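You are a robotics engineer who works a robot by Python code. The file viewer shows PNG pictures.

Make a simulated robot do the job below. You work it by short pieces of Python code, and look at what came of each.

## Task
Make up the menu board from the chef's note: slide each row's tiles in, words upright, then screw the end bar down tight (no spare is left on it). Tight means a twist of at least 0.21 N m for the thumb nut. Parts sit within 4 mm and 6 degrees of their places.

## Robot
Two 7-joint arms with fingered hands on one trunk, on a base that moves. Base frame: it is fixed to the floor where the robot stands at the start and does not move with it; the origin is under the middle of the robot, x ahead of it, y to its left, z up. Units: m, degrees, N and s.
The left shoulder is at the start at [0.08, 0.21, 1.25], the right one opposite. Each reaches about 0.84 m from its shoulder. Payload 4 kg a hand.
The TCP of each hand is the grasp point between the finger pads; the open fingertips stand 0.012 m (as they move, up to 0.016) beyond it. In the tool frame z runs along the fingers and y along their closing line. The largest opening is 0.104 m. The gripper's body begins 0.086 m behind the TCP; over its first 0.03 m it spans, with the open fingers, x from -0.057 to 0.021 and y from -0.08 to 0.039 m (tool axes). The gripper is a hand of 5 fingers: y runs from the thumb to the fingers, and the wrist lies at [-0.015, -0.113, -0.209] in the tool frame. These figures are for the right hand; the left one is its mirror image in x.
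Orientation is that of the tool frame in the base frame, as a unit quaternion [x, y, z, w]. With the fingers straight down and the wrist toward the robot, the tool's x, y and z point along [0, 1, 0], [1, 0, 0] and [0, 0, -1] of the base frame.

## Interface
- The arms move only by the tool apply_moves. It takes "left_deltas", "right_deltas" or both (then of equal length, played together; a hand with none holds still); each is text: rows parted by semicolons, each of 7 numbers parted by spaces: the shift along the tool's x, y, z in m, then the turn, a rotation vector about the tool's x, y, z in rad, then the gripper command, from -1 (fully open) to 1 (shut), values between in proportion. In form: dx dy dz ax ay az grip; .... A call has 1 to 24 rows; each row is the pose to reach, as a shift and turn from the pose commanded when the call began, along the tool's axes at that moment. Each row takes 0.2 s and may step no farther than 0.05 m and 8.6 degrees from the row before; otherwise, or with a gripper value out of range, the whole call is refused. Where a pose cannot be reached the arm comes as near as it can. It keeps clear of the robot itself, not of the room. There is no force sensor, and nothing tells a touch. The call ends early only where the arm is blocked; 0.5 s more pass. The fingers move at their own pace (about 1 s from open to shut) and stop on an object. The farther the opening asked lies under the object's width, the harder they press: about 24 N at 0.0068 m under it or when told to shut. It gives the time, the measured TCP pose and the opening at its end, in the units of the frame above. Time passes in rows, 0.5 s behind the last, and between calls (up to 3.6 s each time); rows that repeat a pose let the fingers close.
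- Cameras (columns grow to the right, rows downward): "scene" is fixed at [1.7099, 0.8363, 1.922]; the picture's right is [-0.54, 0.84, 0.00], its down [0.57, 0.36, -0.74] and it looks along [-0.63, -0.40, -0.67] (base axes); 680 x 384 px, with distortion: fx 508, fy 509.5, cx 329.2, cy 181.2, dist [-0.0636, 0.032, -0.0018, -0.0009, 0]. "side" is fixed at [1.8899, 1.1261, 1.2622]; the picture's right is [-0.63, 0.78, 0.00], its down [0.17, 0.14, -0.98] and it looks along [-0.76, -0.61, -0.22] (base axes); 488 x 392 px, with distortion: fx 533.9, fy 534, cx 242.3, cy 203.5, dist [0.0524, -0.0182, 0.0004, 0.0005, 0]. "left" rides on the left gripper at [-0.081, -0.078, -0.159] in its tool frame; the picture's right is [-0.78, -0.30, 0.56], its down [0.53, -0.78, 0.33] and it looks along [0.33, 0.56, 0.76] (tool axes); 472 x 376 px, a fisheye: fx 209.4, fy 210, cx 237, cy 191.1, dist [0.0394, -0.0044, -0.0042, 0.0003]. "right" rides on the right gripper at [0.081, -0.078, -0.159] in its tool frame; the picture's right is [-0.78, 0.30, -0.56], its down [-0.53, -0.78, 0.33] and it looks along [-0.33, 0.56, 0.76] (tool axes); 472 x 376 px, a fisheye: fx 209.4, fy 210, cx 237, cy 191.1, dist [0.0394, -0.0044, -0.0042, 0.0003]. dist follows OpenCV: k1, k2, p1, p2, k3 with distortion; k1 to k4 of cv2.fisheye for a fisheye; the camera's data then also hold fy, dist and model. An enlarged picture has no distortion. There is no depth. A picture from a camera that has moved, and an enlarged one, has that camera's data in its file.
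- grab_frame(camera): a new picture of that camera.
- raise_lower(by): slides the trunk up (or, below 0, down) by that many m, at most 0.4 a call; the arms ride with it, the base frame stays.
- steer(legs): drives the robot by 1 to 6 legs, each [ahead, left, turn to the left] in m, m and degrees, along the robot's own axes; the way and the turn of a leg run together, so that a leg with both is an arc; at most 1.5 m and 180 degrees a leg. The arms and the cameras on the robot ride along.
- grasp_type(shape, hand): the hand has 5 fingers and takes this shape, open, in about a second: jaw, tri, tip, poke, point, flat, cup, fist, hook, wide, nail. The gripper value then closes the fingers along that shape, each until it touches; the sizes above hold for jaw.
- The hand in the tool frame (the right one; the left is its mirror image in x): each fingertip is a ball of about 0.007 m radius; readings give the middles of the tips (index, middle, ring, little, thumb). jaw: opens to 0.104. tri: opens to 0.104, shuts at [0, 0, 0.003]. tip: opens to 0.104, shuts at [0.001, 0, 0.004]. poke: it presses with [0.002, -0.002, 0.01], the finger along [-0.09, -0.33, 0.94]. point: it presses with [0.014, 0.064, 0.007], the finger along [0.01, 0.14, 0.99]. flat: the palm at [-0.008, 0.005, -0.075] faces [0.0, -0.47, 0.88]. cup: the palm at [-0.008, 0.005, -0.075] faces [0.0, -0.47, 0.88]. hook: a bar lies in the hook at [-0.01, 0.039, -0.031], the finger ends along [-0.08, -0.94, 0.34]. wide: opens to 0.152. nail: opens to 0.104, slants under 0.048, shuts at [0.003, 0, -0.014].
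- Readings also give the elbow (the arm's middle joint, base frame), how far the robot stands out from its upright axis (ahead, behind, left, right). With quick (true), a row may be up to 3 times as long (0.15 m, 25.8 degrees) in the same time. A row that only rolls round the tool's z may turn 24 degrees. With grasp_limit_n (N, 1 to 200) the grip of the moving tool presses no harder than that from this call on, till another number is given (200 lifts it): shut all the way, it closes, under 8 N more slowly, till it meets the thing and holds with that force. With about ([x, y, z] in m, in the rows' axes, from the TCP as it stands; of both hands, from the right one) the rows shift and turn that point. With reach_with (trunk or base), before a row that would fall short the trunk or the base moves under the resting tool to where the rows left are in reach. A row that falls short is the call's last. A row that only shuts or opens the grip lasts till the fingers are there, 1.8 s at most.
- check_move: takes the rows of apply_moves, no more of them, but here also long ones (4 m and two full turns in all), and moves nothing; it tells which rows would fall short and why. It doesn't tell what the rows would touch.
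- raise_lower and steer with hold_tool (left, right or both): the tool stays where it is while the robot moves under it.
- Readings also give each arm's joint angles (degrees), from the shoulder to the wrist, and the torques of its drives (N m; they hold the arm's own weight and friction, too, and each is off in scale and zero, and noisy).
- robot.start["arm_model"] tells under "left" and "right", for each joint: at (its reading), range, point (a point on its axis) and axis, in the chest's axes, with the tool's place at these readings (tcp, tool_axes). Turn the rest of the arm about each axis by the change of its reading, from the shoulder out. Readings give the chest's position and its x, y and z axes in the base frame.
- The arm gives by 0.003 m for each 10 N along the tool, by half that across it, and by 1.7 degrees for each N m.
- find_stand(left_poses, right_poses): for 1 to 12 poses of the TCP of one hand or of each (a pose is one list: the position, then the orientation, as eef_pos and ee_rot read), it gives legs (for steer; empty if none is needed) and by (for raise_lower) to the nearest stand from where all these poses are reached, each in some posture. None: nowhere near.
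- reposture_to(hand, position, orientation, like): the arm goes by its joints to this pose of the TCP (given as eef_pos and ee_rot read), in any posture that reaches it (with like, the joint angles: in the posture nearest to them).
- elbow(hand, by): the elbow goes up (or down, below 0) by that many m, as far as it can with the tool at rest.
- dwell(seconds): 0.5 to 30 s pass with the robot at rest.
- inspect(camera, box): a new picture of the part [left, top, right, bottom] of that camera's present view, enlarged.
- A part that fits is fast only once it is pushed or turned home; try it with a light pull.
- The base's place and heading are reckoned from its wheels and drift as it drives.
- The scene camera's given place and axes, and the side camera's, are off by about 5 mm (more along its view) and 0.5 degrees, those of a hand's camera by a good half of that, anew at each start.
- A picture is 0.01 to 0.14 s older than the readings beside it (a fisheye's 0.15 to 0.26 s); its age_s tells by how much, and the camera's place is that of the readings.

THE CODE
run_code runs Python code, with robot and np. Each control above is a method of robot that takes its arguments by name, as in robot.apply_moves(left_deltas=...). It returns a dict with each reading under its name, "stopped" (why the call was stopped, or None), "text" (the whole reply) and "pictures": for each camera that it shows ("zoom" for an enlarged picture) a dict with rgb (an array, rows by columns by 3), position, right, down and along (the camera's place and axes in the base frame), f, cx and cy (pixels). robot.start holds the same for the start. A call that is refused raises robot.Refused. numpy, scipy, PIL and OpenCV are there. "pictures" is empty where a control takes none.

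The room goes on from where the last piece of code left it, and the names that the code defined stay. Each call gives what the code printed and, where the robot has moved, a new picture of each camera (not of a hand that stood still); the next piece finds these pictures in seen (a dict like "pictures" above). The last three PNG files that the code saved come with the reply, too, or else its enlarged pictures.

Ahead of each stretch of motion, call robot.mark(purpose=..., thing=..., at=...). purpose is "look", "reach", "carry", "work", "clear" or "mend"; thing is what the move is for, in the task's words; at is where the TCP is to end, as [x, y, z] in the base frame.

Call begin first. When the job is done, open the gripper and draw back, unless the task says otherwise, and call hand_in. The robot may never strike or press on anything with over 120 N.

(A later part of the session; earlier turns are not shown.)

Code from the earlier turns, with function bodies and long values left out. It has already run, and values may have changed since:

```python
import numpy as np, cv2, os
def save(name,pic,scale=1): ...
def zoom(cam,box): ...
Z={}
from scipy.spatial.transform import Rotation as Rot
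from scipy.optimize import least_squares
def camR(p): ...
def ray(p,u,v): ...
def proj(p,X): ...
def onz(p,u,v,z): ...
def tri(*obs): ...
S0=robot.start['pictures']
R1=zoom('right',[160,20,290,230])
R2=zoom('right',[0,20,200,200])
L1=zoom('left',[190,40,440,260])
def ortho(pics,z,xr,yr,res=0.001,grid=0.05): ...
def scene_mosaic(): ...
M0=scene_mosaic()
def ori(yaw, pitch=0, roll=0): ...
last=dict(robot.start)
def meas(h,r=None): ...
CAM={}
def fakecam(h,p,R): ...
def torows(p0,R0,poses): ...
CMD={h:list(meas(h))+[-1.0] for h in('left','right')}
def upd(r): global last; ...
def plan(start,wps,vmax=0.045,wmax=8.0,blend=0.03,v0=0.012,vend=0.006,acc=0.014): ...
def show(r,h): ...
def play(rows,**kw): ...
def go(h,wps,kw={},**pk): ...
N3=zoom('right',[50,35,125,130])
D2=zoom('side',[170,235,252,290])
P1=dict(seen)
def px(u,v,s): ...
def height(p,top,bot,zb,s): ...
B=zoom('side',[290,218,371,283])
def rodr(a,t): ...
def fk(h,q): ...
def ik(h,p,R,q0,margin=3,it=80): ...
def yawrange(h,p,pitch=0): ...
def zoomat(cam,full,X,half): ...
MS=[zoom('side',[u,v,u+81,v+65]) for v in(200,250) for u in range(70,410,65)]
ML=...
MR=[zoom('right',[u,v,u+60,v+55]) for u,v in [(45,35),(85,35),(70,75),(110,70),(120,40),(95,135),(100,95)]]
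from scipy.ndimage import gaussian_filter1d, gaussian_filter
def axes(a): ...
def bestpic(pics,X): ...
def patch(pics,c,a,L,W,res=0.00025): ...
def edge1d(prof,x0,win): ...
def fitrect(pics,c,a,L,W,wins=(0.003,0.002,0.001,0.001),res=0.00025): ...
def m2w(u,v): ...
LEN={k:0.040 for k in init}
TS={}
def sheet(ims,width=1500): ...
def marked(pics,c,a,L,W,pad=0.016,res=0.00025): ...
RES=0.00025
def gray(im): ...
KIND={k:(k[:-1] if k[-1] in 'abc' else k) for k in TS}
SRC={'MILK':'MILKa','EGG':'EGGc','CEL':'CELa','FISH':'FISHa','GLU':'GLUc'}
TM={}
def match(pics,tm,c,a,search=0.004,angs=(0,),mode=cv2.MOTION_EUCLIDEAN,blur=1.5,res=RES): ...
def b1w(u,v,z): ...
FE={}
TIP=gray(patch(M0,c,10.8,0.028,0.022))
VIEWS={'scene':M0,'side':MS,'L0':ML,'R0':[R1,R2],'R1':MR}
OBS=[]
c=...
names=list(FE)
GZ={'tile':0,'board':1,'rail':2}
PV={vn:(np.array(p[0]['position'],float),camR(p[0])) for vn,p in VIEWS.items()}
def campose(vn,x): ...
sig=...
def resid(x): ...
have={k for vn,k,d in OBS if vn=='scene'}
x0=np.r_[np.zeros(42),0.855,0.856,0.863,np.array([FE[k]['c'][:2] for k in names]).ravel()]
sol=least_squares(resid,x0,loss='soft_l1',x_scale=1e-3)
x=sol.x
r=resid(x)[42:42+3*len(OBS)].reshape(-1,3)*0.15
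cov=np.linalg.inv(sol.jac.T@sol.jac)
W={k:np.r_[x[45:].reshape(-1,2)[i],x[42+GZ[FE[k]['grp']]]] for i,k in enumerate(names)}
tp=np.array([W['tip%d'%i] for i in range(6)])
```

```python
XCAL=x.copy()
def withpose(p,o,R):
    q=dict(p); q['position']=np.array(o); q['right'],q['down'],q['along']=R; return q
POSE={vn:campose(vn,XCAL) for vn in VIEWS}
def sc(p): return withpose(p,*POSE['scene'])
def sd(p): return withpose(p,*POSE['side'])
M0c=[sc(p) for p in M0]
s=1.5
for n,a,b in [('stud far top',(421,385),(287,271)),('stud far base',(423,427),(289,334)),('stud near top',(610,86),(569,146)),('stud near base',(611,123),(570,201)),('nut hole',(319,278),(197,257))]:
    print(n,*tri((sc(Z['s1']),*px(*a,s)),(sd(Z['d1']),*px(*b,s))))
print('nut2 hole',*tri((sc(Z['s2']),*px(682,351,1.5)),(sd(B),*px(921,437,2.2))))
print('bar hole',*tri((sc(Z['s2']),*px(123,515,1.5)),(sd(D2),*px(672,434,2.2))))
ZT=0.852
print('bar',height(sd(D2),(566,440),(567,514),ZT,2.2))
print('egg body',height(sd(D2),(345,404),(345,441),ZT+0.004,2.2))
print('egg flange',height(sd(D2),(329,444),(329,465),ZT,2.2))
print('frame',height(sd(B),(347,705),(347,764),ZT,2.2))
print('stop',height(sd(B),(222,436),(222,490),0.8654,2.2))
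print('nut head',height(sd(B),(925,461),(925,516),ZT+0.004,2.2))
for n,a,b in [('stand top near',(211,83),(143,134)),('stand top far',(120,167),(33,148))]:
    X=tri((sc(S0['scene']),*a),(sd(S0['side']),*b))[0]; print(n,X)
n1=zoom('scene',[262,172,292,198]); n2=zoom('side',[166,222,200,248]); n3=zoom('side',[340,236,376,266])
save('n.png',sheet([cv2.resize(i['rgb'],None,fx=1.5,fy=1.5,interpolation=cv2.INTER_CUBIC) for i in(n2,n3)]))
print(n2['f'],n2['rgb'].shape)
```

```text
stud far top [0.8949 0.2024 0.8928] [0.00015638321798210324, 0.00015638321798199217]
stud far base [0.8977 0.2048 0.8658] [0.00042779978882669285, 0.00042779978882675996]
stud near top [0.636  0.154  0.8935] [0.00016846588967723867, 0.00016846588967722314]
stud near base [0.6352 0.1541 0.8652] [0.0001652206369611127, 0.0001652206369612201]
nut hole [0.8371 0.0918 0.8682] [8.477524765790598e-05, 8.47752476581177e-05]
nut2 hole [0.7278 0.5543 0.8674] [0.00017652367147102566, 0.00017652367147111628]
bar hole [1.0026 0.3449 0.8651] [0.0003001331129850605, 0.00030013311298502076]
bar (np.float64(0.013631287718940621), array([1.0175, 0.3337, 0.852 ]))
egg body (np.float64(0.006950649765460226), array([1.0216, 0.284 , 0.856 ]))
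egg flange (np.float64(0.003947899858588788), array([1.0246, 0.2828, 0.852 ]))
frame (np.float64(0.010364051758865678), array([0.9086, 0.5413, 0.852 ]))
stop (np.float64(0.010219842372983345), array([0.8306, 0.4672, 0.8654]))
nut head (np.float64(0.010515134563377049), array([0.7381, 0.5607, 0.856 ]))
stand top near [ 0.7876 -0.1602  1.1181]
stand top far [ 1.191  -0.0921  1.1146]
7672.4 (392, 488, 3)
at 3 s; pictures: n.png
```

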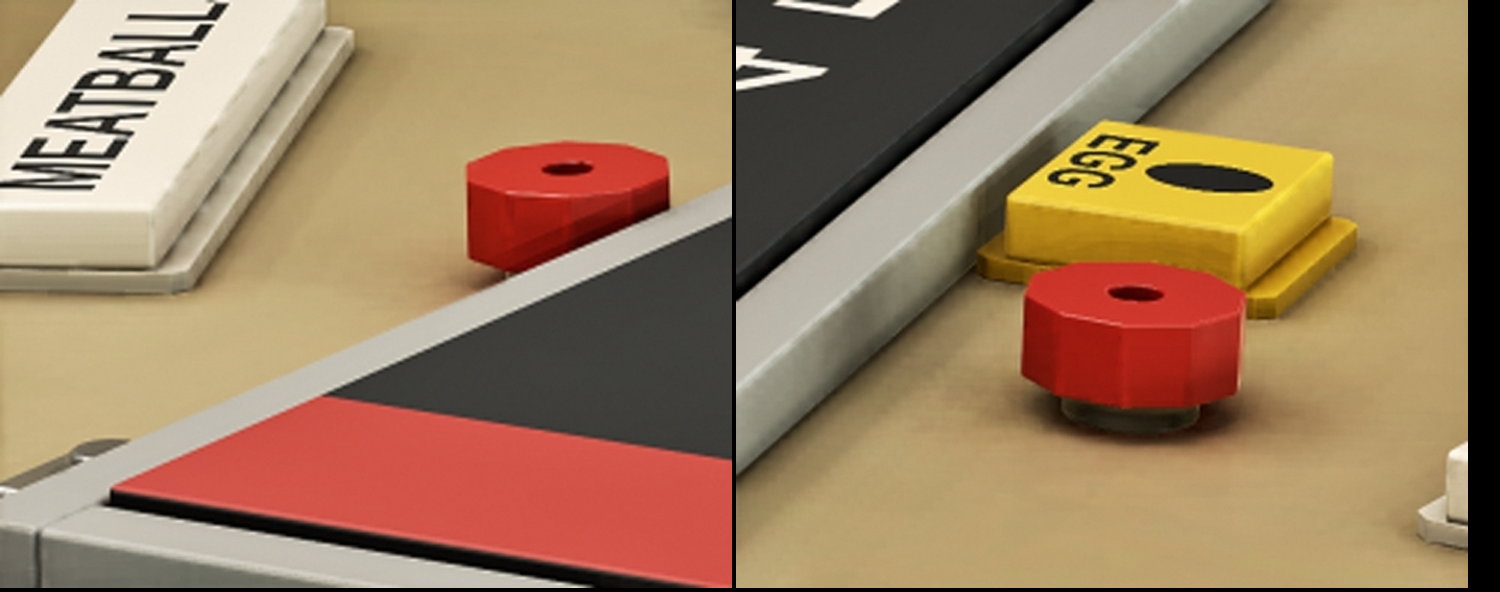

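```python
ZTOP,ZB,ZR=XCAL[42:45]; ZT=ZTOP-0.011
ANG=10.795; Ub,Vb=axes(ANG)
tp=np.array([W['tip%d'%i] for i in range(6)]); O=tp.mean(0)+Ub*0.0074; O[2]=0
def toB(X): X=np.array(X)-O; return np.array([X@Ub,X@Vb,X[2]])
def frB(u,v,z): return O+u*Ub+v*Vb+np.array([0,0,z])
T={}
for k in TS:
    kd=KIND[k]
    c,a,L,Wd=fitrect(M0c,W[k],TS[k][1]+0.1,LEN[k]*0.979,0.0315,wins=(0.0008,0.0008))
    print(k,toB(W[k]).round(4),round(a-ANG,1),((c-W[k])*1000).round(1),round(L*1000,1),round(Wd*1000,1)); T[k]=[W[k].copy(),a]
for n,X in dict(studfar=(0.8949,0.2024,0.8928),studnear=(0.636,0.154,0.8935),nut1=(0.8371,0.0918,0.8682),nut2=(0.7278,0.5543,0.8674),barhole=(1.0026,0.3449,0.8651),standnear=(0.7876,-0.1602,1.1181),standfar=(1.191,-0.0921,1.1146),robot=(0,0,0)).items(): print(n,toB(X))
def bmap(pics,z,ur=(-0.55,0.5),vr=(-0.25,0.5),res=0.0007):
    im=patch(pics,frB(np.mean(ur),np.mean(vr),z),ANG,ur[1]-ur[0],vr[1]-vr[0],res).copy()
    st=0.05 if res>0.0003 else 0.01
    for u in np.arange(np.ceil(ur[0]/st)*st,ur[1],st):
        c=int(round((u-ur[0])/res)); cv2.line(im,(c,0),(c,8),(0,0,255),1); cv2.putText(im,'%.2f'%u,(c-14,20),0,0.35,(0,0,255),1)
    for v in np.arange(np.ceil(vr[0]/st)*st,vr[1],st):
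        r_=int(round((vr[1]-v)/res)); cv2.line(im,(0,r_),(8,r_),(0,0,255),1); cv2.putText(im,'%.2f'%v,(10,r_+4),0,0.4,(0,0,255),1)
    return im
save('map.png',bmap(M0c,ZTOP))
```

```text
MILKa [-0.4554  0.3401  0.8634] 152.6 [-0. -0.  0.] 39.7 31.7
EGGa [-0.4519  0.2563  0.8634] -62.4 [ 1.2 -0.1  0. ] 39.7 31.7
CELa [-0.4306  0.1433  0.8634] 93.0 [-0. -0.  0.] 39.9 31.7
NUTS [-0.3698  0.2232  0.8634] 90.2 [-0.   0.1  0. ] 39.7 32.0
EGGb [-0.3469 -0.0332  0.8634] 88.8 [0.2 0.9 0. ] 39.8 32.5
CELb [-0.156   0.3591  0.8634] 45.3 [-0.2  0.3  0. ] 39.4 31.9
EGGc [-0.0193  0.2547  0.8634] 184.0 [ 0.  -0.2  0. ] 39.6 31.7
FISHa [0.0499 0.265  0.8634] 61.0 [-0. -0.  0.] 39.3 31.9
GLUa [0.1014 0.386  0.8634] -91.4 [0.7 0.  0. ] 39.2 31.3
GLUb [0.1442 0.3037 0.8634] 20.6 [0.6 0.9 0. ] 39.3 31.8
MILKb [0.1475 0.2321 0.8634] -161.0 [0.3 0.  0. ] 39.4 31.8
MILKc [0.1752 0.166  0.8634] -6.6 [0.5 0.5 0. ] 39.7 31.6
GLUc [0.2575 0.1716 0.8634] -163.1 [ 0.1 -0.1  0. ] 39.4 31.6
FISHb [ 0.1497 -0.0922  0.8634] 10.4 [0.1 0.4 0. ] 39.6 32.0
CELc [ 0.2374 -0.1063  0.8634] -56.7 [0.7 0.8 0. ] 40.1 31.9
LENTIL [-0.2986  0.3479  0.8634] 179.7 [-0.1 -0.3  0. ] 169.6 31.8
MAC [-0.0226  0.3478  0.8634] -8.1 [ 0.1 -0.   0. ] 129.4 31.8
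HAKE [0.2222 0.3199 0.8634] -92.1 [0. 0. 0.] 169.6 31.8
MEAT [0.1998 0.03   0.8634] -65.5 [ 0.1 -0.   0. ] 130.0 32.7
FLAN [ 0.4124 -0.1172  0.8634] 1.1 [0.1 0.  0. ] 129.6 31.8
BEANS [-0.4408 -0.0147  0.8634] 79.5 [-0.2  0.   0. ] 169.7 33.1
studfar [0.0154 0.1316 0.8928]
studnear [ 0.0144 -0.1318  0.8935]
nut1 [0.1132 0.0541 0.8682]
nut2 [-0.3616  0.0334  0.8674]
barhole [-0.1044  0.2641  0.8651]
standnear [ 0.3515 -0.0417  1.1181]
standfar [0.3601 0.3673 1.1146]
robot [ 0.0466 -0.7854  0.    ]
at 3 s; pictures: map.png
```

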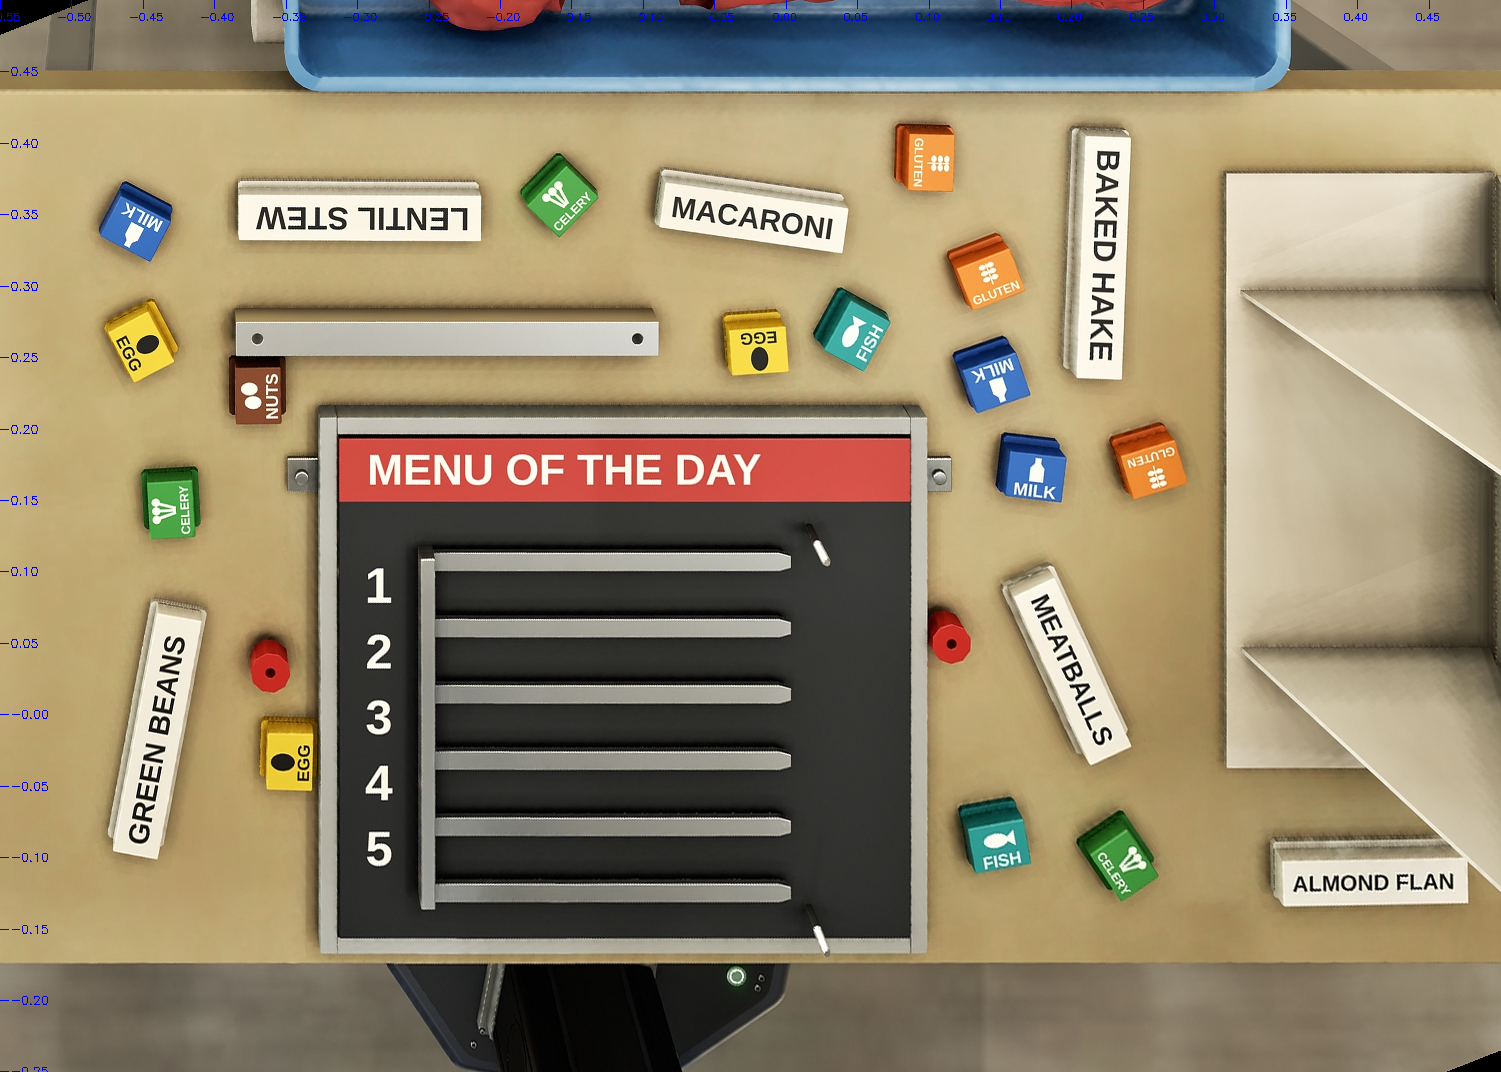

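```python
for k in T: T[k][1]=T[k][1]
TM={}
for kd in set(KIND.values()):
    k=SRC.get(kd,kd); TM[kd]=gray(patch(M0c,T[k][0]-np.array([0.0002,0.0002,0]),T[k][1],(LEN[k]-0.002 if LEN[k]>0.1 else 0.04)-0.003,0.029))
LEN={k:(v-0.002 if v>0.1 else v) for k,v in LEN.items()}
for k in T:
    c,a,s=match(M0c,TM[KIND[k]],*T[k]); T[k]=[c,a]
for k,f in FE.items():
    if f['grp']=='tile': f['c'],f['a'],f['tm']=T[k][0],T[k][1],TM[KIND[k]]
    else:
        th,tw=f['tm'].shape; f['c']=W[k]; f['a']=ANG; f['tm']=gray(patch(M0c,W[k] if f['grp']=='board' else W['tip2'],ANG,(tw-1)*RES,(th-1)*RES))
cz=zoom('side',[270,60,420,240]); save('c1.png',cz,2)
cs=zoom('scene',[320,0,460,180]); save('c2.png',cs,2)
def oB(psi,pitch=0,roll=0): return ori(ANG+psi,pitch,roll)
def hyp(h,poses,ub,vb,dz=0,head=0):
    b=frB(ub,vb,0); Rb=Rot.from_euler('z',ANG+head,degrees=True); x,y,th=last['robot x, y, heading']; Rc=Rot.from_euler('z',th,degrees=True)
    return [(Rc.apply(Rb.inv().apply(p-b))+[x,y,-dz],Rc*Rb.inv()*R,g) for p,R,g in poses]
def chk(h,poses,*a,**k):
    ps=hyp(h,poses,*a,**k) if a else poses
    t=robot.check_move(**{h+'_deltas':torows(CMD[h][0],CMD[h][1],ps)})['text']; return t.split('\n')[0]
for ub,vb,dz in[(-0.05,-0.36,0.0),(0.0,-0.36,0.05),(0.05,-0.36,0.05),(0.05,-0.36,0.12)]:
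    ps=[(frB(-0.35,0.348,0.93),oB(0),0),(frB(-0.35,0.348,0.866),oB(0),0),(frB(-0.33,0.3,0.95),oB(0),0),(frB(-0.2,0.15,0.95),oB(-60),0),(frB(-0.05,0.1,0.95),oB(-120),0),(frB(0.14,0.092,0.92),oB(-179.9),0),(frB(0.14,0.092,0.88),oB(-179.9),0),(frB(0.03,0.092,0.88),oB(-179.9),0)]
    print(ub,vb,dz,chk('left',ps,ub,vb,dz))
```

```text
-0.05 -0.36 0.0 left hand would fall short: row 6, 7, 8 (row 6: joint 4 at its end (1 is at the shoulder); short by 0.05 m and 16.0 degrees; another posture of the arm reaches the last pose; with reach_with the robot looks for a place from which the rows are in reach)
0.0 -0.36 0.05 left hand would fall short: row 6, 7, 8 (row 6: joint 4 at its end (1 is at the shoulder); short by 0.034 m and 11.0 degrees; another posture of the arm reaches the last pose; with reach_with the robot looks for a place from which the rows are in reach)
0.05 -0.36 0.05 left hand would fall short: row 7 (row 7: joint 4 at its end (1 is at the shoulder); short by 0.04 m and 0.0 degrees; another posture of the arm reaches the last pose; with reach_with the robot looks for a place from which the rows are in reach)
0.05 -0.36 0.12 left hand would fall short: row 2, 6, 7, 8 (row 2: joint 4 at its end (1 is at the shoulder); short by 0.054 m and 0.0 degrees; another posture of the arm reaches the last pose; with reach_with the robot looks for a place from which the rows are in reach)
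at 3 s; pictures: scene, side, c1.png, c2.png
```

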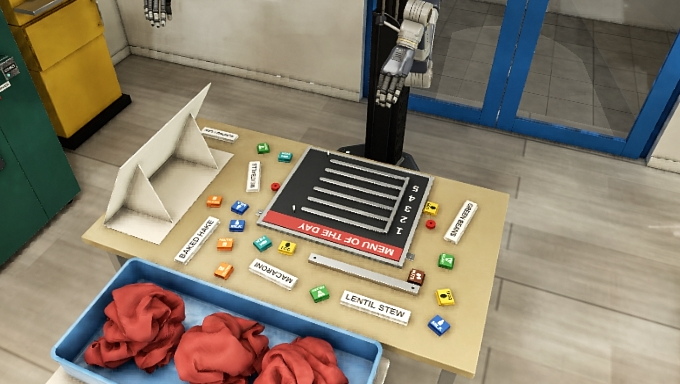

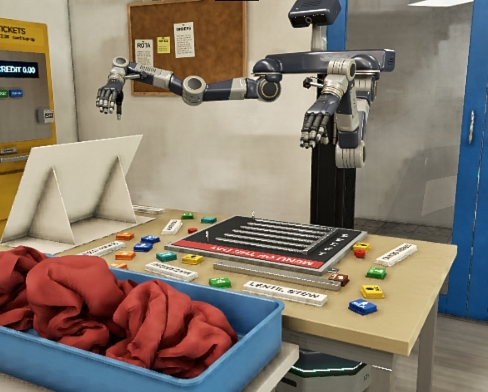

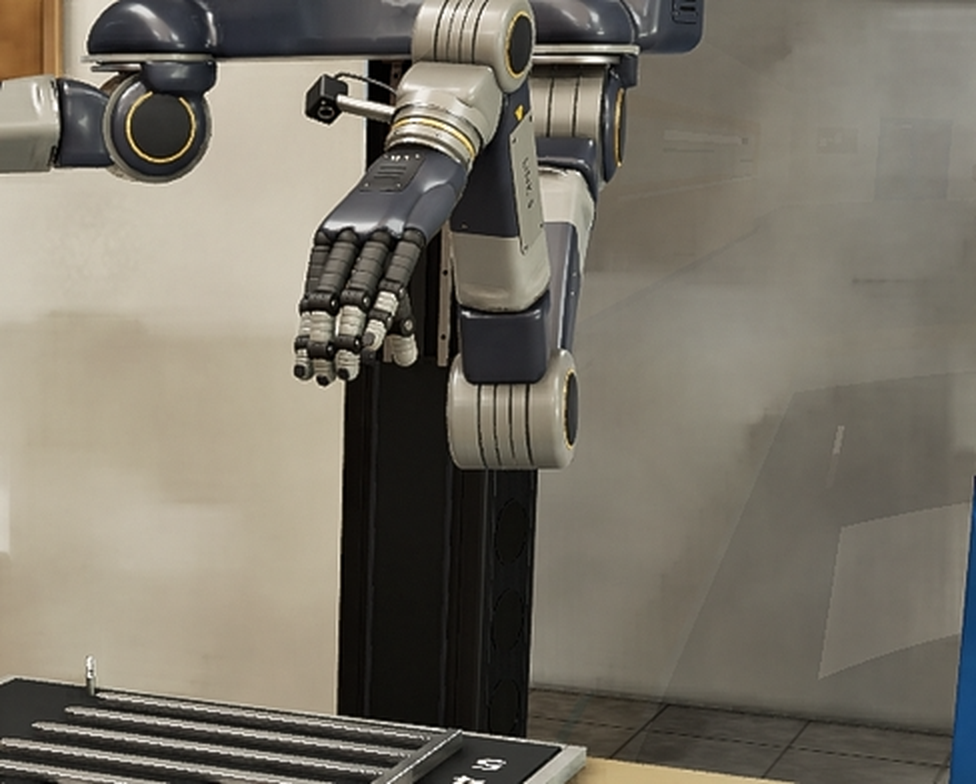

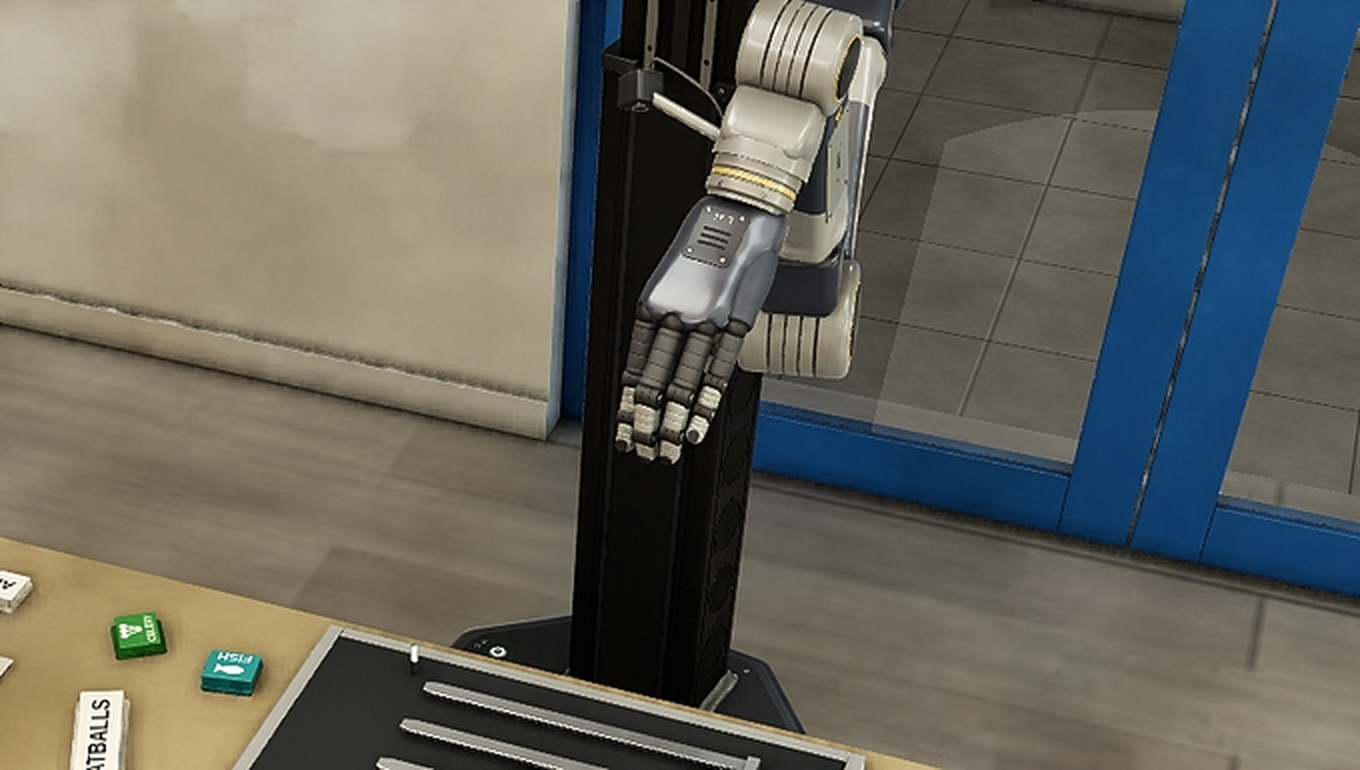

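```python
def hc(p,vn): return withpose(p,*POSE[vn])
print('leg near-left foot',toB(onz(hc(R2,'R0'),*px(195,915,2),0)),toB(onz(hc(N3,'R1'),*px(102,448,2),0)),toB(onz(hc(N3,'R1'),*px(288,632,2),0)))
print('leg near-right foot',toB(onz(hc(L1,'L0'),*px(573,738,2),0)),toB(onz(hc(P1['right'],'R1'),100,271,0)))
for a in [(82,238),(509,194),(476,374)]: print('table',toB(onz(sc(S0['scene']),*a,ZT)))
def vint(p1,a,p2,b):
    o1,d1=ray(p1,*a);o2,d2=ray(p2,*b); t=np.linalg.solve(np.c_[d1[:2],-d2[:2]],(o2-o1)[:2]); return o1+t[0]*d1
print('column right edge',vint(sd(cz),px(338,600,2),sc(cs),px(578,550,2)),'left',vint(sd(cz),px(531,600,2),sc(cs),px(741,550,2)))
for a in [(338,600),(480,600),(531,600)]:
    o,d=ray(sd(cz),*px(*a,2)); print([ (o+d*(y-o[1])/d[1]).round(3) for y in(-0.08,0.08)])
for zz in (0.2,0.3): print('base',zz,[onz(hc(S0['right'],'R0'),*a,zz).round(2) for a in[(22,297),(55,289),(86,306),(107,350)]],[onz(hc(S0['left'],'L0'),*a,zz).round(2) for a in[(440,255),(402,291),(387,335)]])
save('s.png',S0['side'],2); save('r.png',P1['right'],2.5)
```

```text
leg near-left foot [-0.5026 -0.1381  0.    ] [-1.9605  0.0993  0.    ] [-1.4381  0.1401  0.    ]
leg near-right foot [ 0.4911 -0.1384  0.    ] [ 0.4873 -0.1464  0.    ]
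table [0.531  0.433  0.8524]
table [-0.5559 -0.1865  0.8524]
table [-0.5599  0.43    0.8524]
column right edge [-0.0156 -0.0469  0.8014] left [-0.1558  0.087   0.796 ]
[array([-0.07 , -0.08 ,  0.788]), array([0.191, 0.08 , 0.851])]
[array([-0.365, -0.08 ,  0.74 ]), array([-0.065,  0.08 ,  0.81 ])]
[array([-0.486, -0.08 ,  0.721]), array([-0.17 ,  0.08 ,  0.793])]
base 0.2 [array([0.13, 0.23, 0.2 ]), array([0.26, 0.09, 0.2 ]), array([ 0.27, -0.08,  0.2 ]), array([ 0.11, -0.25,  0.2 ])] [array([ 0.31, -0.12,  0.2 ]), array([0.27, 0.12, 0.2 ]), array([0.11, 0.26, 0.2 ])]
base 0.3 [array([0.16, 0.2 , 0.3 ]), array([0.28, 0.08, 0.3 ]), array([ 0.29, -0.08,  0.3 ]), array([ 0.14, -0.23,  0.3 ])] [array([ 0.32, -0.09,  0.3 ]), array([0.29, 0.12, 0.3 ]), array([0.15, 0.25, 0.3 ])]
at 3 s; pictures: s.png, r.png
```

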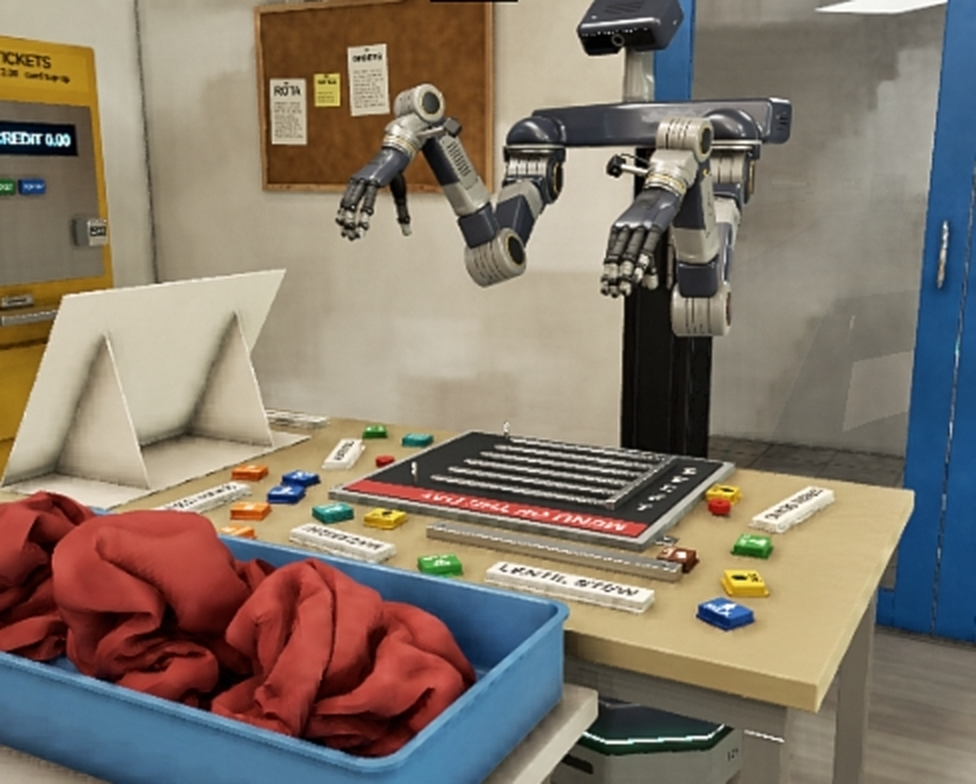

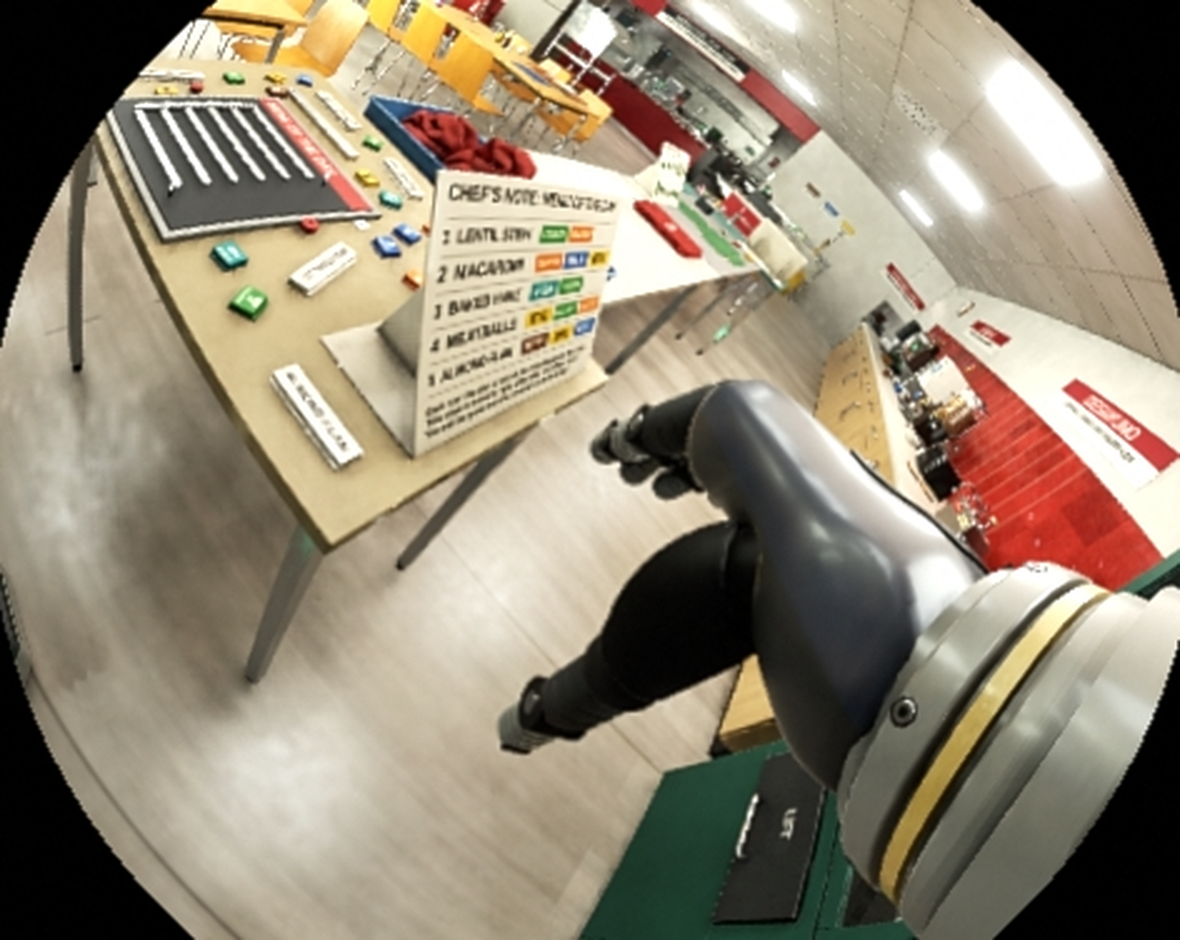

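```python
def lentil(gu,zt=0.866):
    off=-0.2986-gu
    return [(frB(gu,0.30,0.97),oB(0),0),(frB(gu,0.348,0.91),oB(0),0),(frB(gu,0.348,zt),oB(0),0),(frB(gu,0.34,0.95),oB(0),0),(frB(-0.2,0.26,0.97),oB(55),0),(frB(-0.03,0.16,0.97),oB(120),0),(frB(0.09+off,0.092,0.92),oB(179.9),0),(frB(0.09+off,0.092,0.88),oB(179.9),0),(frB(0.03,0.092,0.88),oB(179.9),0),(frB(0.03,0.092,0.95),oB(179.9),0),(frB(-0.05,0.25,0.97),oB(90),0),(frB(-0.156,0.33,0.95),oB(45),0)]
for ub,vb,dz,hd in[(-0.15,-0.25,0,0),(-0.15,-0.28,0,0),(-0.15,-0.28,-0.05,0),(-0.15,-0.30,0,12),(-0.15,-0.33,0,15),(-0.15,-0.33,-0.05,15)]:
    print(ub,vb,dz,hd,chk('right',lentil(-0.345),ub,vb,dz,hd))
for p,o in[((0.36,0.45,1.10),ori(0,20)),((0.40,0.48,1.10),ori(0,0)),((0.33,0.50,1.08),ori(-20,10))]:
    print(p,chk('left',[(np.array(p),o,-1)]))
```

```text
-0.15 -0.25 0 0 every row is in reach
-0.15 -0.28 0 0 right hand would fall short: row 3 (row 3: joint 4 at its end (1 is at the shoulder); short by 0.022 m and 0.0 degrees; another posture of the arm reaches the last pose; with reach_with the robot looks for a place from which the rows are in reach)
-0.15 -0.28 -0.05 0 every row is in reach
-0.15 -0.3 0 12 every row is in reach
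-0.15 -0.33 0 15 every row is in reach
-0.15 -0.33 -0.05 15 every row is in reach
(0.36, 0.45, 1.1) every row is in reach
(0.4, 0.48, 1.1) every row is in reach
(0.33, 0.5, 1.08) every row is in reach
at 3 s; pictures: scene, side
```

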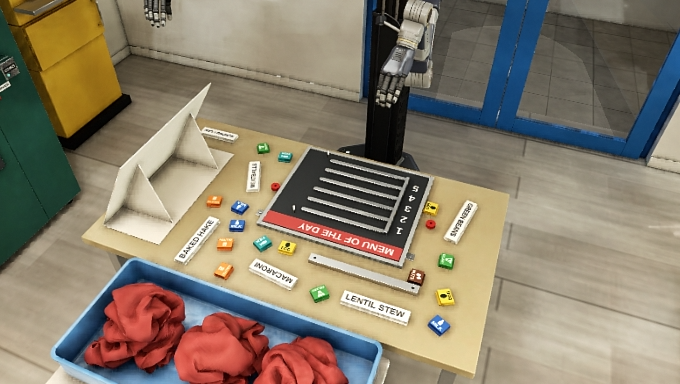

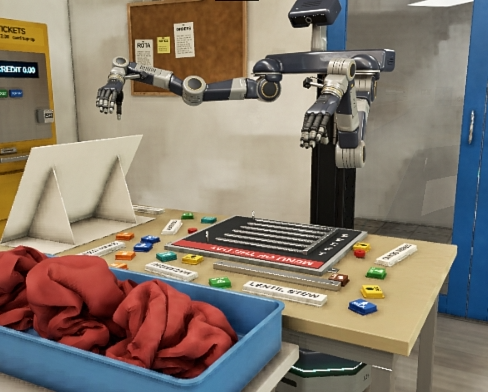

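```python
UB,VB,HD=-0.15,-0.33,15
ready=hyp('right',[(frB(-0.335,0.29,0.975),oB(0),0)],UB,VB,0,HD)[0]; print(ready[0])
robot.mark(purpose='reach',thing='LENTIL STEW tile',at=[float(v) for v in frB(-0.345,0.348,0.866)])
rr=plan(CMD['right'],[(ready[0],ready[1],-1)]); ll=plan(CMD['left'],[((0.36,0.45,1.10),ori(0,20),-1)],vmax=0.03)
r=play({'right':rr,'left':ll})
r=upd(robot.grasp_type(shape='tri',hand='right')); print(r['right_fingertips'],r['right_opening'],r['right_elbow'],r['stands out'],r['chest position'])
```

```text
[0.6474 0.0155 0.975 ]
right t 7.4 pos [0.6472 0.0154 0.9771] err mm [-0.2 -0.1  2.1] rot err [-0.07  0.09 -0.05] open 0.1037 q [-39.3, 57.6, 25.1, 54.9, -41.7, -76.8, 31.7] 
left t 7.4 pos [0.3577 0.4486 1.1007] err mm [-2.3 -1.4  0.7] rot err [-0.15  0.29 -0.11] open 0.1039 q [54.7, 33.7, 16.8, 118.8, 49.6, -115.8, -33.6] 
[[0.0091, 0.0576, 0.003], [-0.0091, 0.0588, 0.0044], [-0.025, -0.007, -0.0507], [-0.0377, -0.0094, -0.056], [-0.0002, -0.0596, 0.0018]] 0.102 [0.2621, -0.047, 1.076] [0.72, 0.27, 0.513, 0.299] [0.0029, 0.0015, 1.251]
at 8 s; pictures: scene, right, left, side
```

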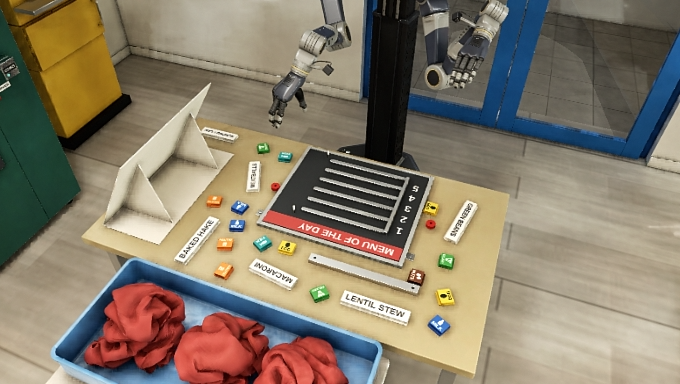

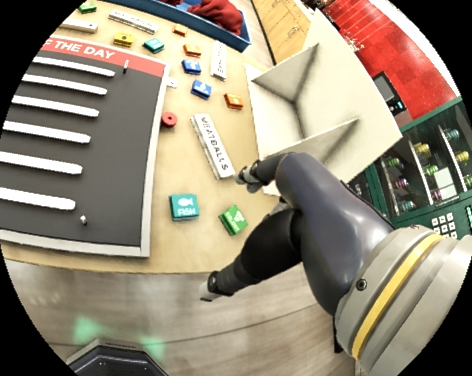

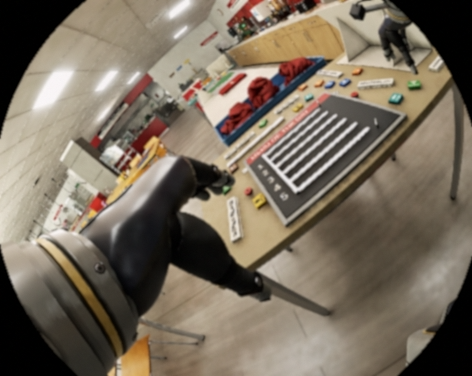

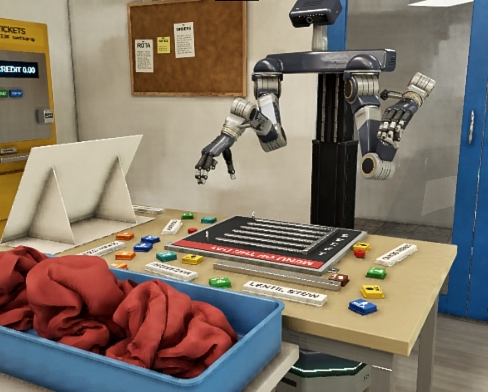

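```python
ACTIVE=set(FE)
NOM={}
def nomcam(h):
    sx=1 if h=='right' else -1
    t=np.array([0.081*sx,-0.078,-0.159]); return t
# mean given mount from pictures and readings so far
MOUNTR={h:CAM[h][1] for h in CAM}
def handmask(h,uv):
    u,v=uv; 
    if h=='left': u=472-u
    poly=np.array([(232,175),(250,158),(290,148),(330,165),(400,215),(472,225),(472,376),(335,376),(330,315),(300,268),(205,306),(195,285),(235,255),(270,210),(245,197)],np.float32)
    return cv2.pointPolygonTest(poly,(float(u),float(v)),True)>-3
def corners(f):
    th,tw=f['tm'].shape; u,v=axes(f['a']); return np.array([f['c']+u*su*tw*RES/2+v*sv*th*RES/2 for su in(-1,1) for sv in(-1,1)])
def pnp(obs,o0,R0):
    def res(x):
        R=R0@Rot.from_rotvec(x[3:]).as_matrix().T; o=o0+x[:3]; r=[]
        for X,d in obs:
            c=R@(X-o); n=np.linalg.norm(c); r.append((c/n-d)*n/0.0002)
        return np.r_[np.concatenate(r),x[:3]/0.02,x[3:]/0.03]
    s=least_squares(res,np.zeros(6),loss='soft_l1',x_scale=1e-3); x=s.x
    e=np.linalg.norm(s.fun[:-6].reshape(-1,3),axis=1)*0.2
    return o0+x[:3],R0@Rot.from_rotvec(x[3:]).as_matrix().T,e,np.sqrt(np.diag(np.linalg.inv(s.jac.T@s.jac)))
def locate(h,guess,search=0.01,skip=(),nmax=22,verbose=True):
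    full=robot.grab_frame(camera=h)['pictures'][h]; given=(np.array(full['position']),camR(full))
    o,R=guess(full); cam=withpose(full,o,R); cand=[]
    for k in ACTIVE:
        if k in skip: continue
        f=FE[k]; cs=corners(f); uv=proj(cam,cs)
        if (uv<4).any() or (uv[:,0]>468).any() or (uv[:,1]>372).any() or np.hypot(*(uv-[237,191]).T).max()>232: continue
        if any(handmask(h,p) for p in list(uv)+[uv.mean(0)]): continue
        d=f['c']-o
        if -d[2]/np.linalg.norm(d)<0.33: continue
        cand.append((np.linalg.norm(d)*(0.7 if f['grp']!='tile' else 1),k))
    cand=[k for _,k in sorted(cand)[:nmax]]; zs={}
    for k in cand:
        cs=corners(FE[k]); cs=cs+(cs-cs.mean(0))/np.linalg.norm(cs-cs.mean(0),axis=1)[:,None]*search*1.3
        b=bestpic([withpose(z_,o,R) for z_ in zs.values()],cs) if zs else None
        zs[k]=b[1] if (b is not None and b[0]>0) else zoomat(h,cam,cs,22)
    for it in range(2):
        obs=[];ks=[]
        for k in cand:
            f=FE[k]; p=withpose(zs[k],o,R)
            c,a,s=match([p],f['tm'],f['c'],f['a'],search=search if it==0 else 0.002,mode=cv2.MOTION_TRANSLATION,blur=2.0)
            if s>0.86: d=c-o; obs.append((f['c'],R@d/np.linalg.norm(d))); ks.append(k)
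        if len(obs)<3: print('too few',ks,cand); return None
        o,R,e,sdv=pnp(obs,o,R)
    if verbose: print(h,'n',len(ks),'rms %.2f'%np.sqrt((e**2).mean()),'worst',ks[int(e.argmax())],e.max().round(2),'sd mm',(sdv[:3]*1000).round(2))
    return dict(h=h,o=o,R=R,given=given,obs=dict(zip(ks,obs)),cmd=[np.array(CMD[h][0]),CMD[h][1]],meas=meas(h),full=withpose(full,o,R),zs=[withpose(z_,o,R) for z_ in zs.values()],sd=sdv,q=last[h+'_joint angles'])
def g0(h):
    m=3 if h=='right' else 2; d=XCAL[6*m:6*m+6]
    def f(full):
        R=camR(full); return np.array(full['position'])+R.T@d[:3],Rot.from_rotvec(d[3:]).as_matrix().T@R
    return f
LR=locate('right',g0('right')); o,R=g0('right')(dict(position=LR['given'][0],right=LR['given'][1][0],down=LR['given'][1][1],along=LR['given'][1][2]))
print((LR['o']-o)*1000,np.degrees(Rot.from_matrix(LR['R'].T@R).as_rotvec()))
LL=locate('left',g0('left')); o,R=g0('left')(dict(position=LL['given'][0],right=LL['given'][1][0],down=LL['given'][1][1],along=LL['given'][1][2]))
print((LL['o']-o)*1000,np.degrees(Rot.from_matrix(LL['R'].T@R).as_rotvec()))
F1=zoom('right',[225,150,285,205]); F2=zoom('right',[185,260,245,315]); F3=zoom('side',[185,140,245,195]); F4=zoom('scene',[258,88,318,136])
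save('f.png',sheet([cv2.resize(i['rgb'],None,fx=1.5,fy=1.5,interpolation=cv2.INTER_CUBIC) for i in(F1,F2,F3)]+[F4['rgb']]))
```

```text
right n 18 rms 0.11 worst CELc 0.26 sd mm [0.15 0.29 0.27]
[-1.6527 -0.0524  0.4808] [ 0.0362 -0.1374  0.0883]
left n 22 rms 0.12 worst MILKc 0.28 sd mm [0.22 0.4  0.32]
[0.4182 1.2378 0.8005] [ 0.1173 -0.0248  0.0012]
at 8 s; pictures: f.png
```

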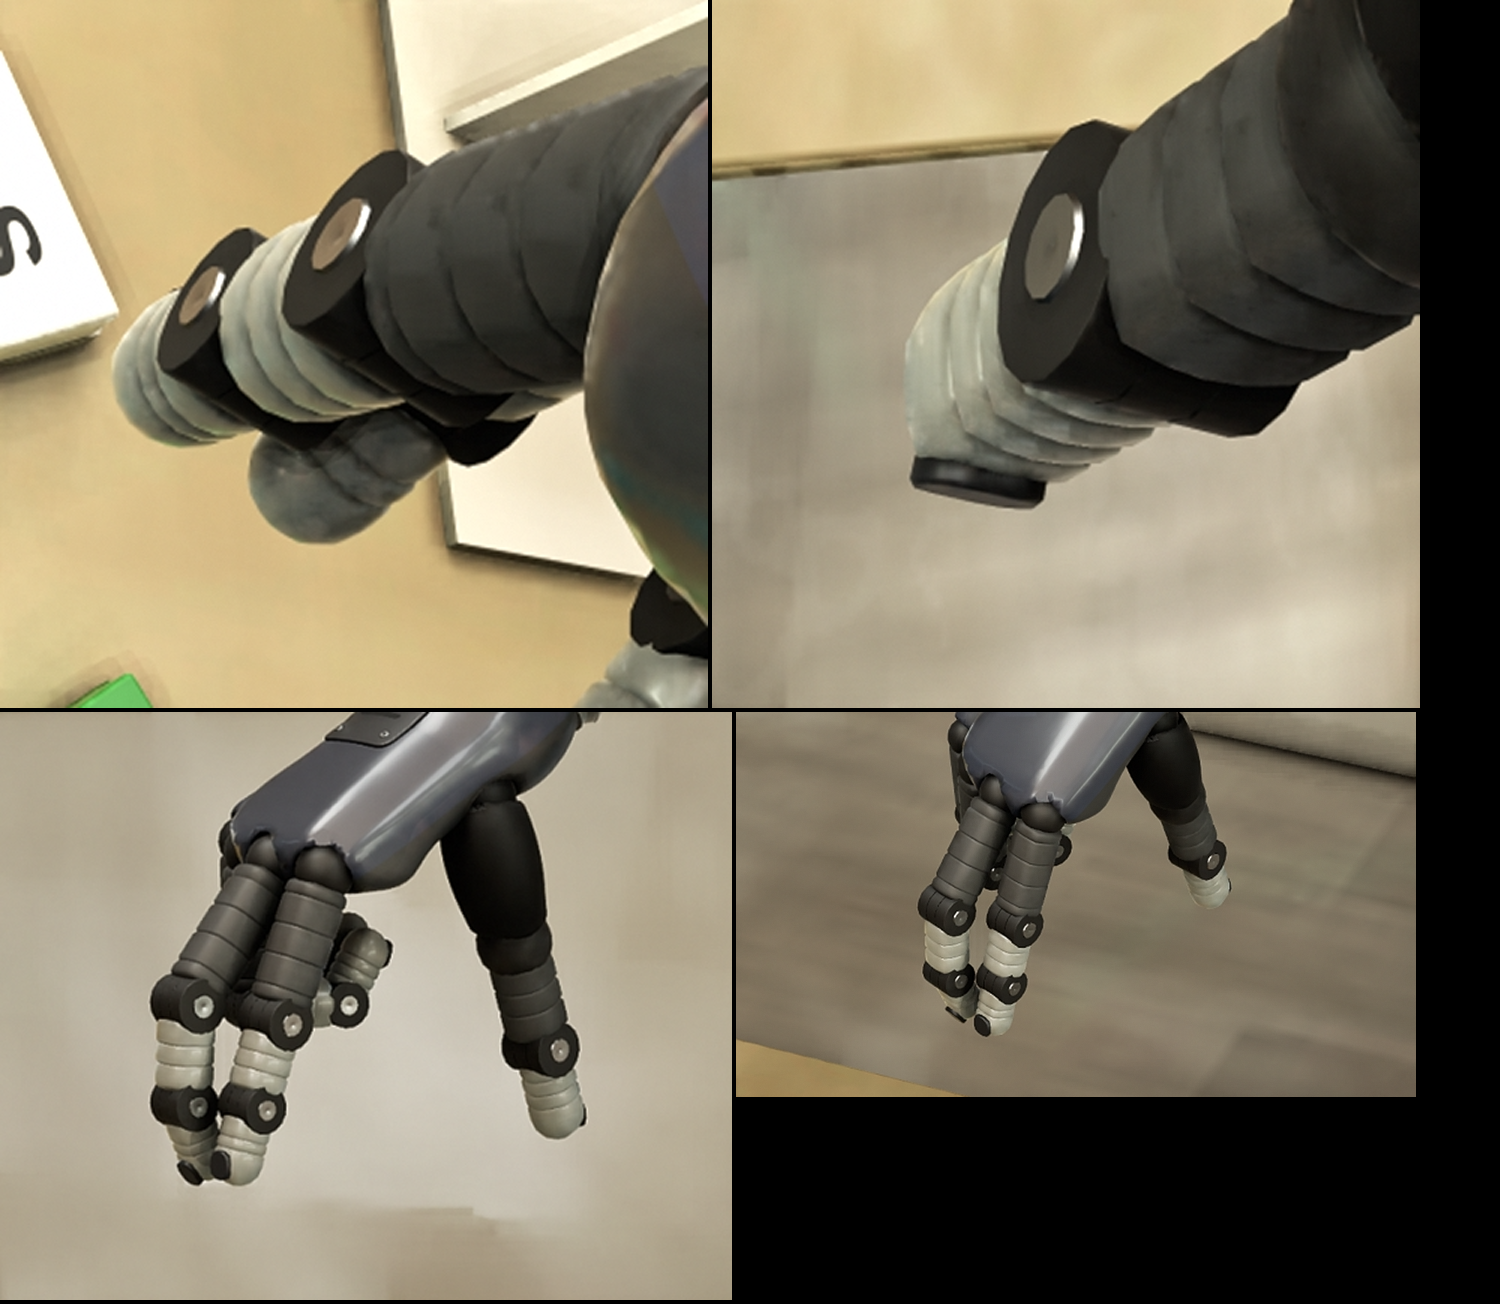

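```python
def overlay(pic,balls,scale=1.5,rad=0.007,col=(255,0,255)):
    im=cv2.resize(pic['rgb'],None,fx=scale,fy=scale,interpolation=cv2.INTER_CUBIC)
    for X in balls:
        d=X-pic['position']; n=np.linalg.norm(d); d/=n; a=np.cross(d,[0.3,0.2,1]); a/=np.linalg.norm(a); b=np.cross(d,a)
        t=np.linspace(0,2*np.pi,24,endpoint=False); uv=(proj(pic,X+rad*(np.outer(np.cos(t),a)+np.outer(np.sin(t),b)))+0.5)*scale-0.5
        for q in uv: cv2.circle(im,(int(round(q[0])),int(round(q[1]))),1,col,-1)
    return im
p,R=CMD['right'][:2]; tips=[p+R.apply(last['right_fingertips'][i]) for i in(0,1,4)]
F3=zoom('side',[192,165,240,190]); F4=zoom('scene',[265,98,313,132])
save('f.png',sheet([overlay(withpose(F1,LR['o'],LR['R']),tips),overlay(withpose(F2,LR['o'],LR['R']),tips),overlay(sd(F3),tips,2.5),overlay(sc(F4),tips,2)]))
print(LR['meas'][0]-p,R.inv().apply(LR['given'][0]-p),R.inv().apply(LR['o']-p))
```

```text
[-0.0003 -0.0004  0.0028] [ 0.0804 -0.0782 -0.1617] [ 0.0796 -0.0806 -0.1619]
at 8 s; pictures: none, as the robot has not moved
```

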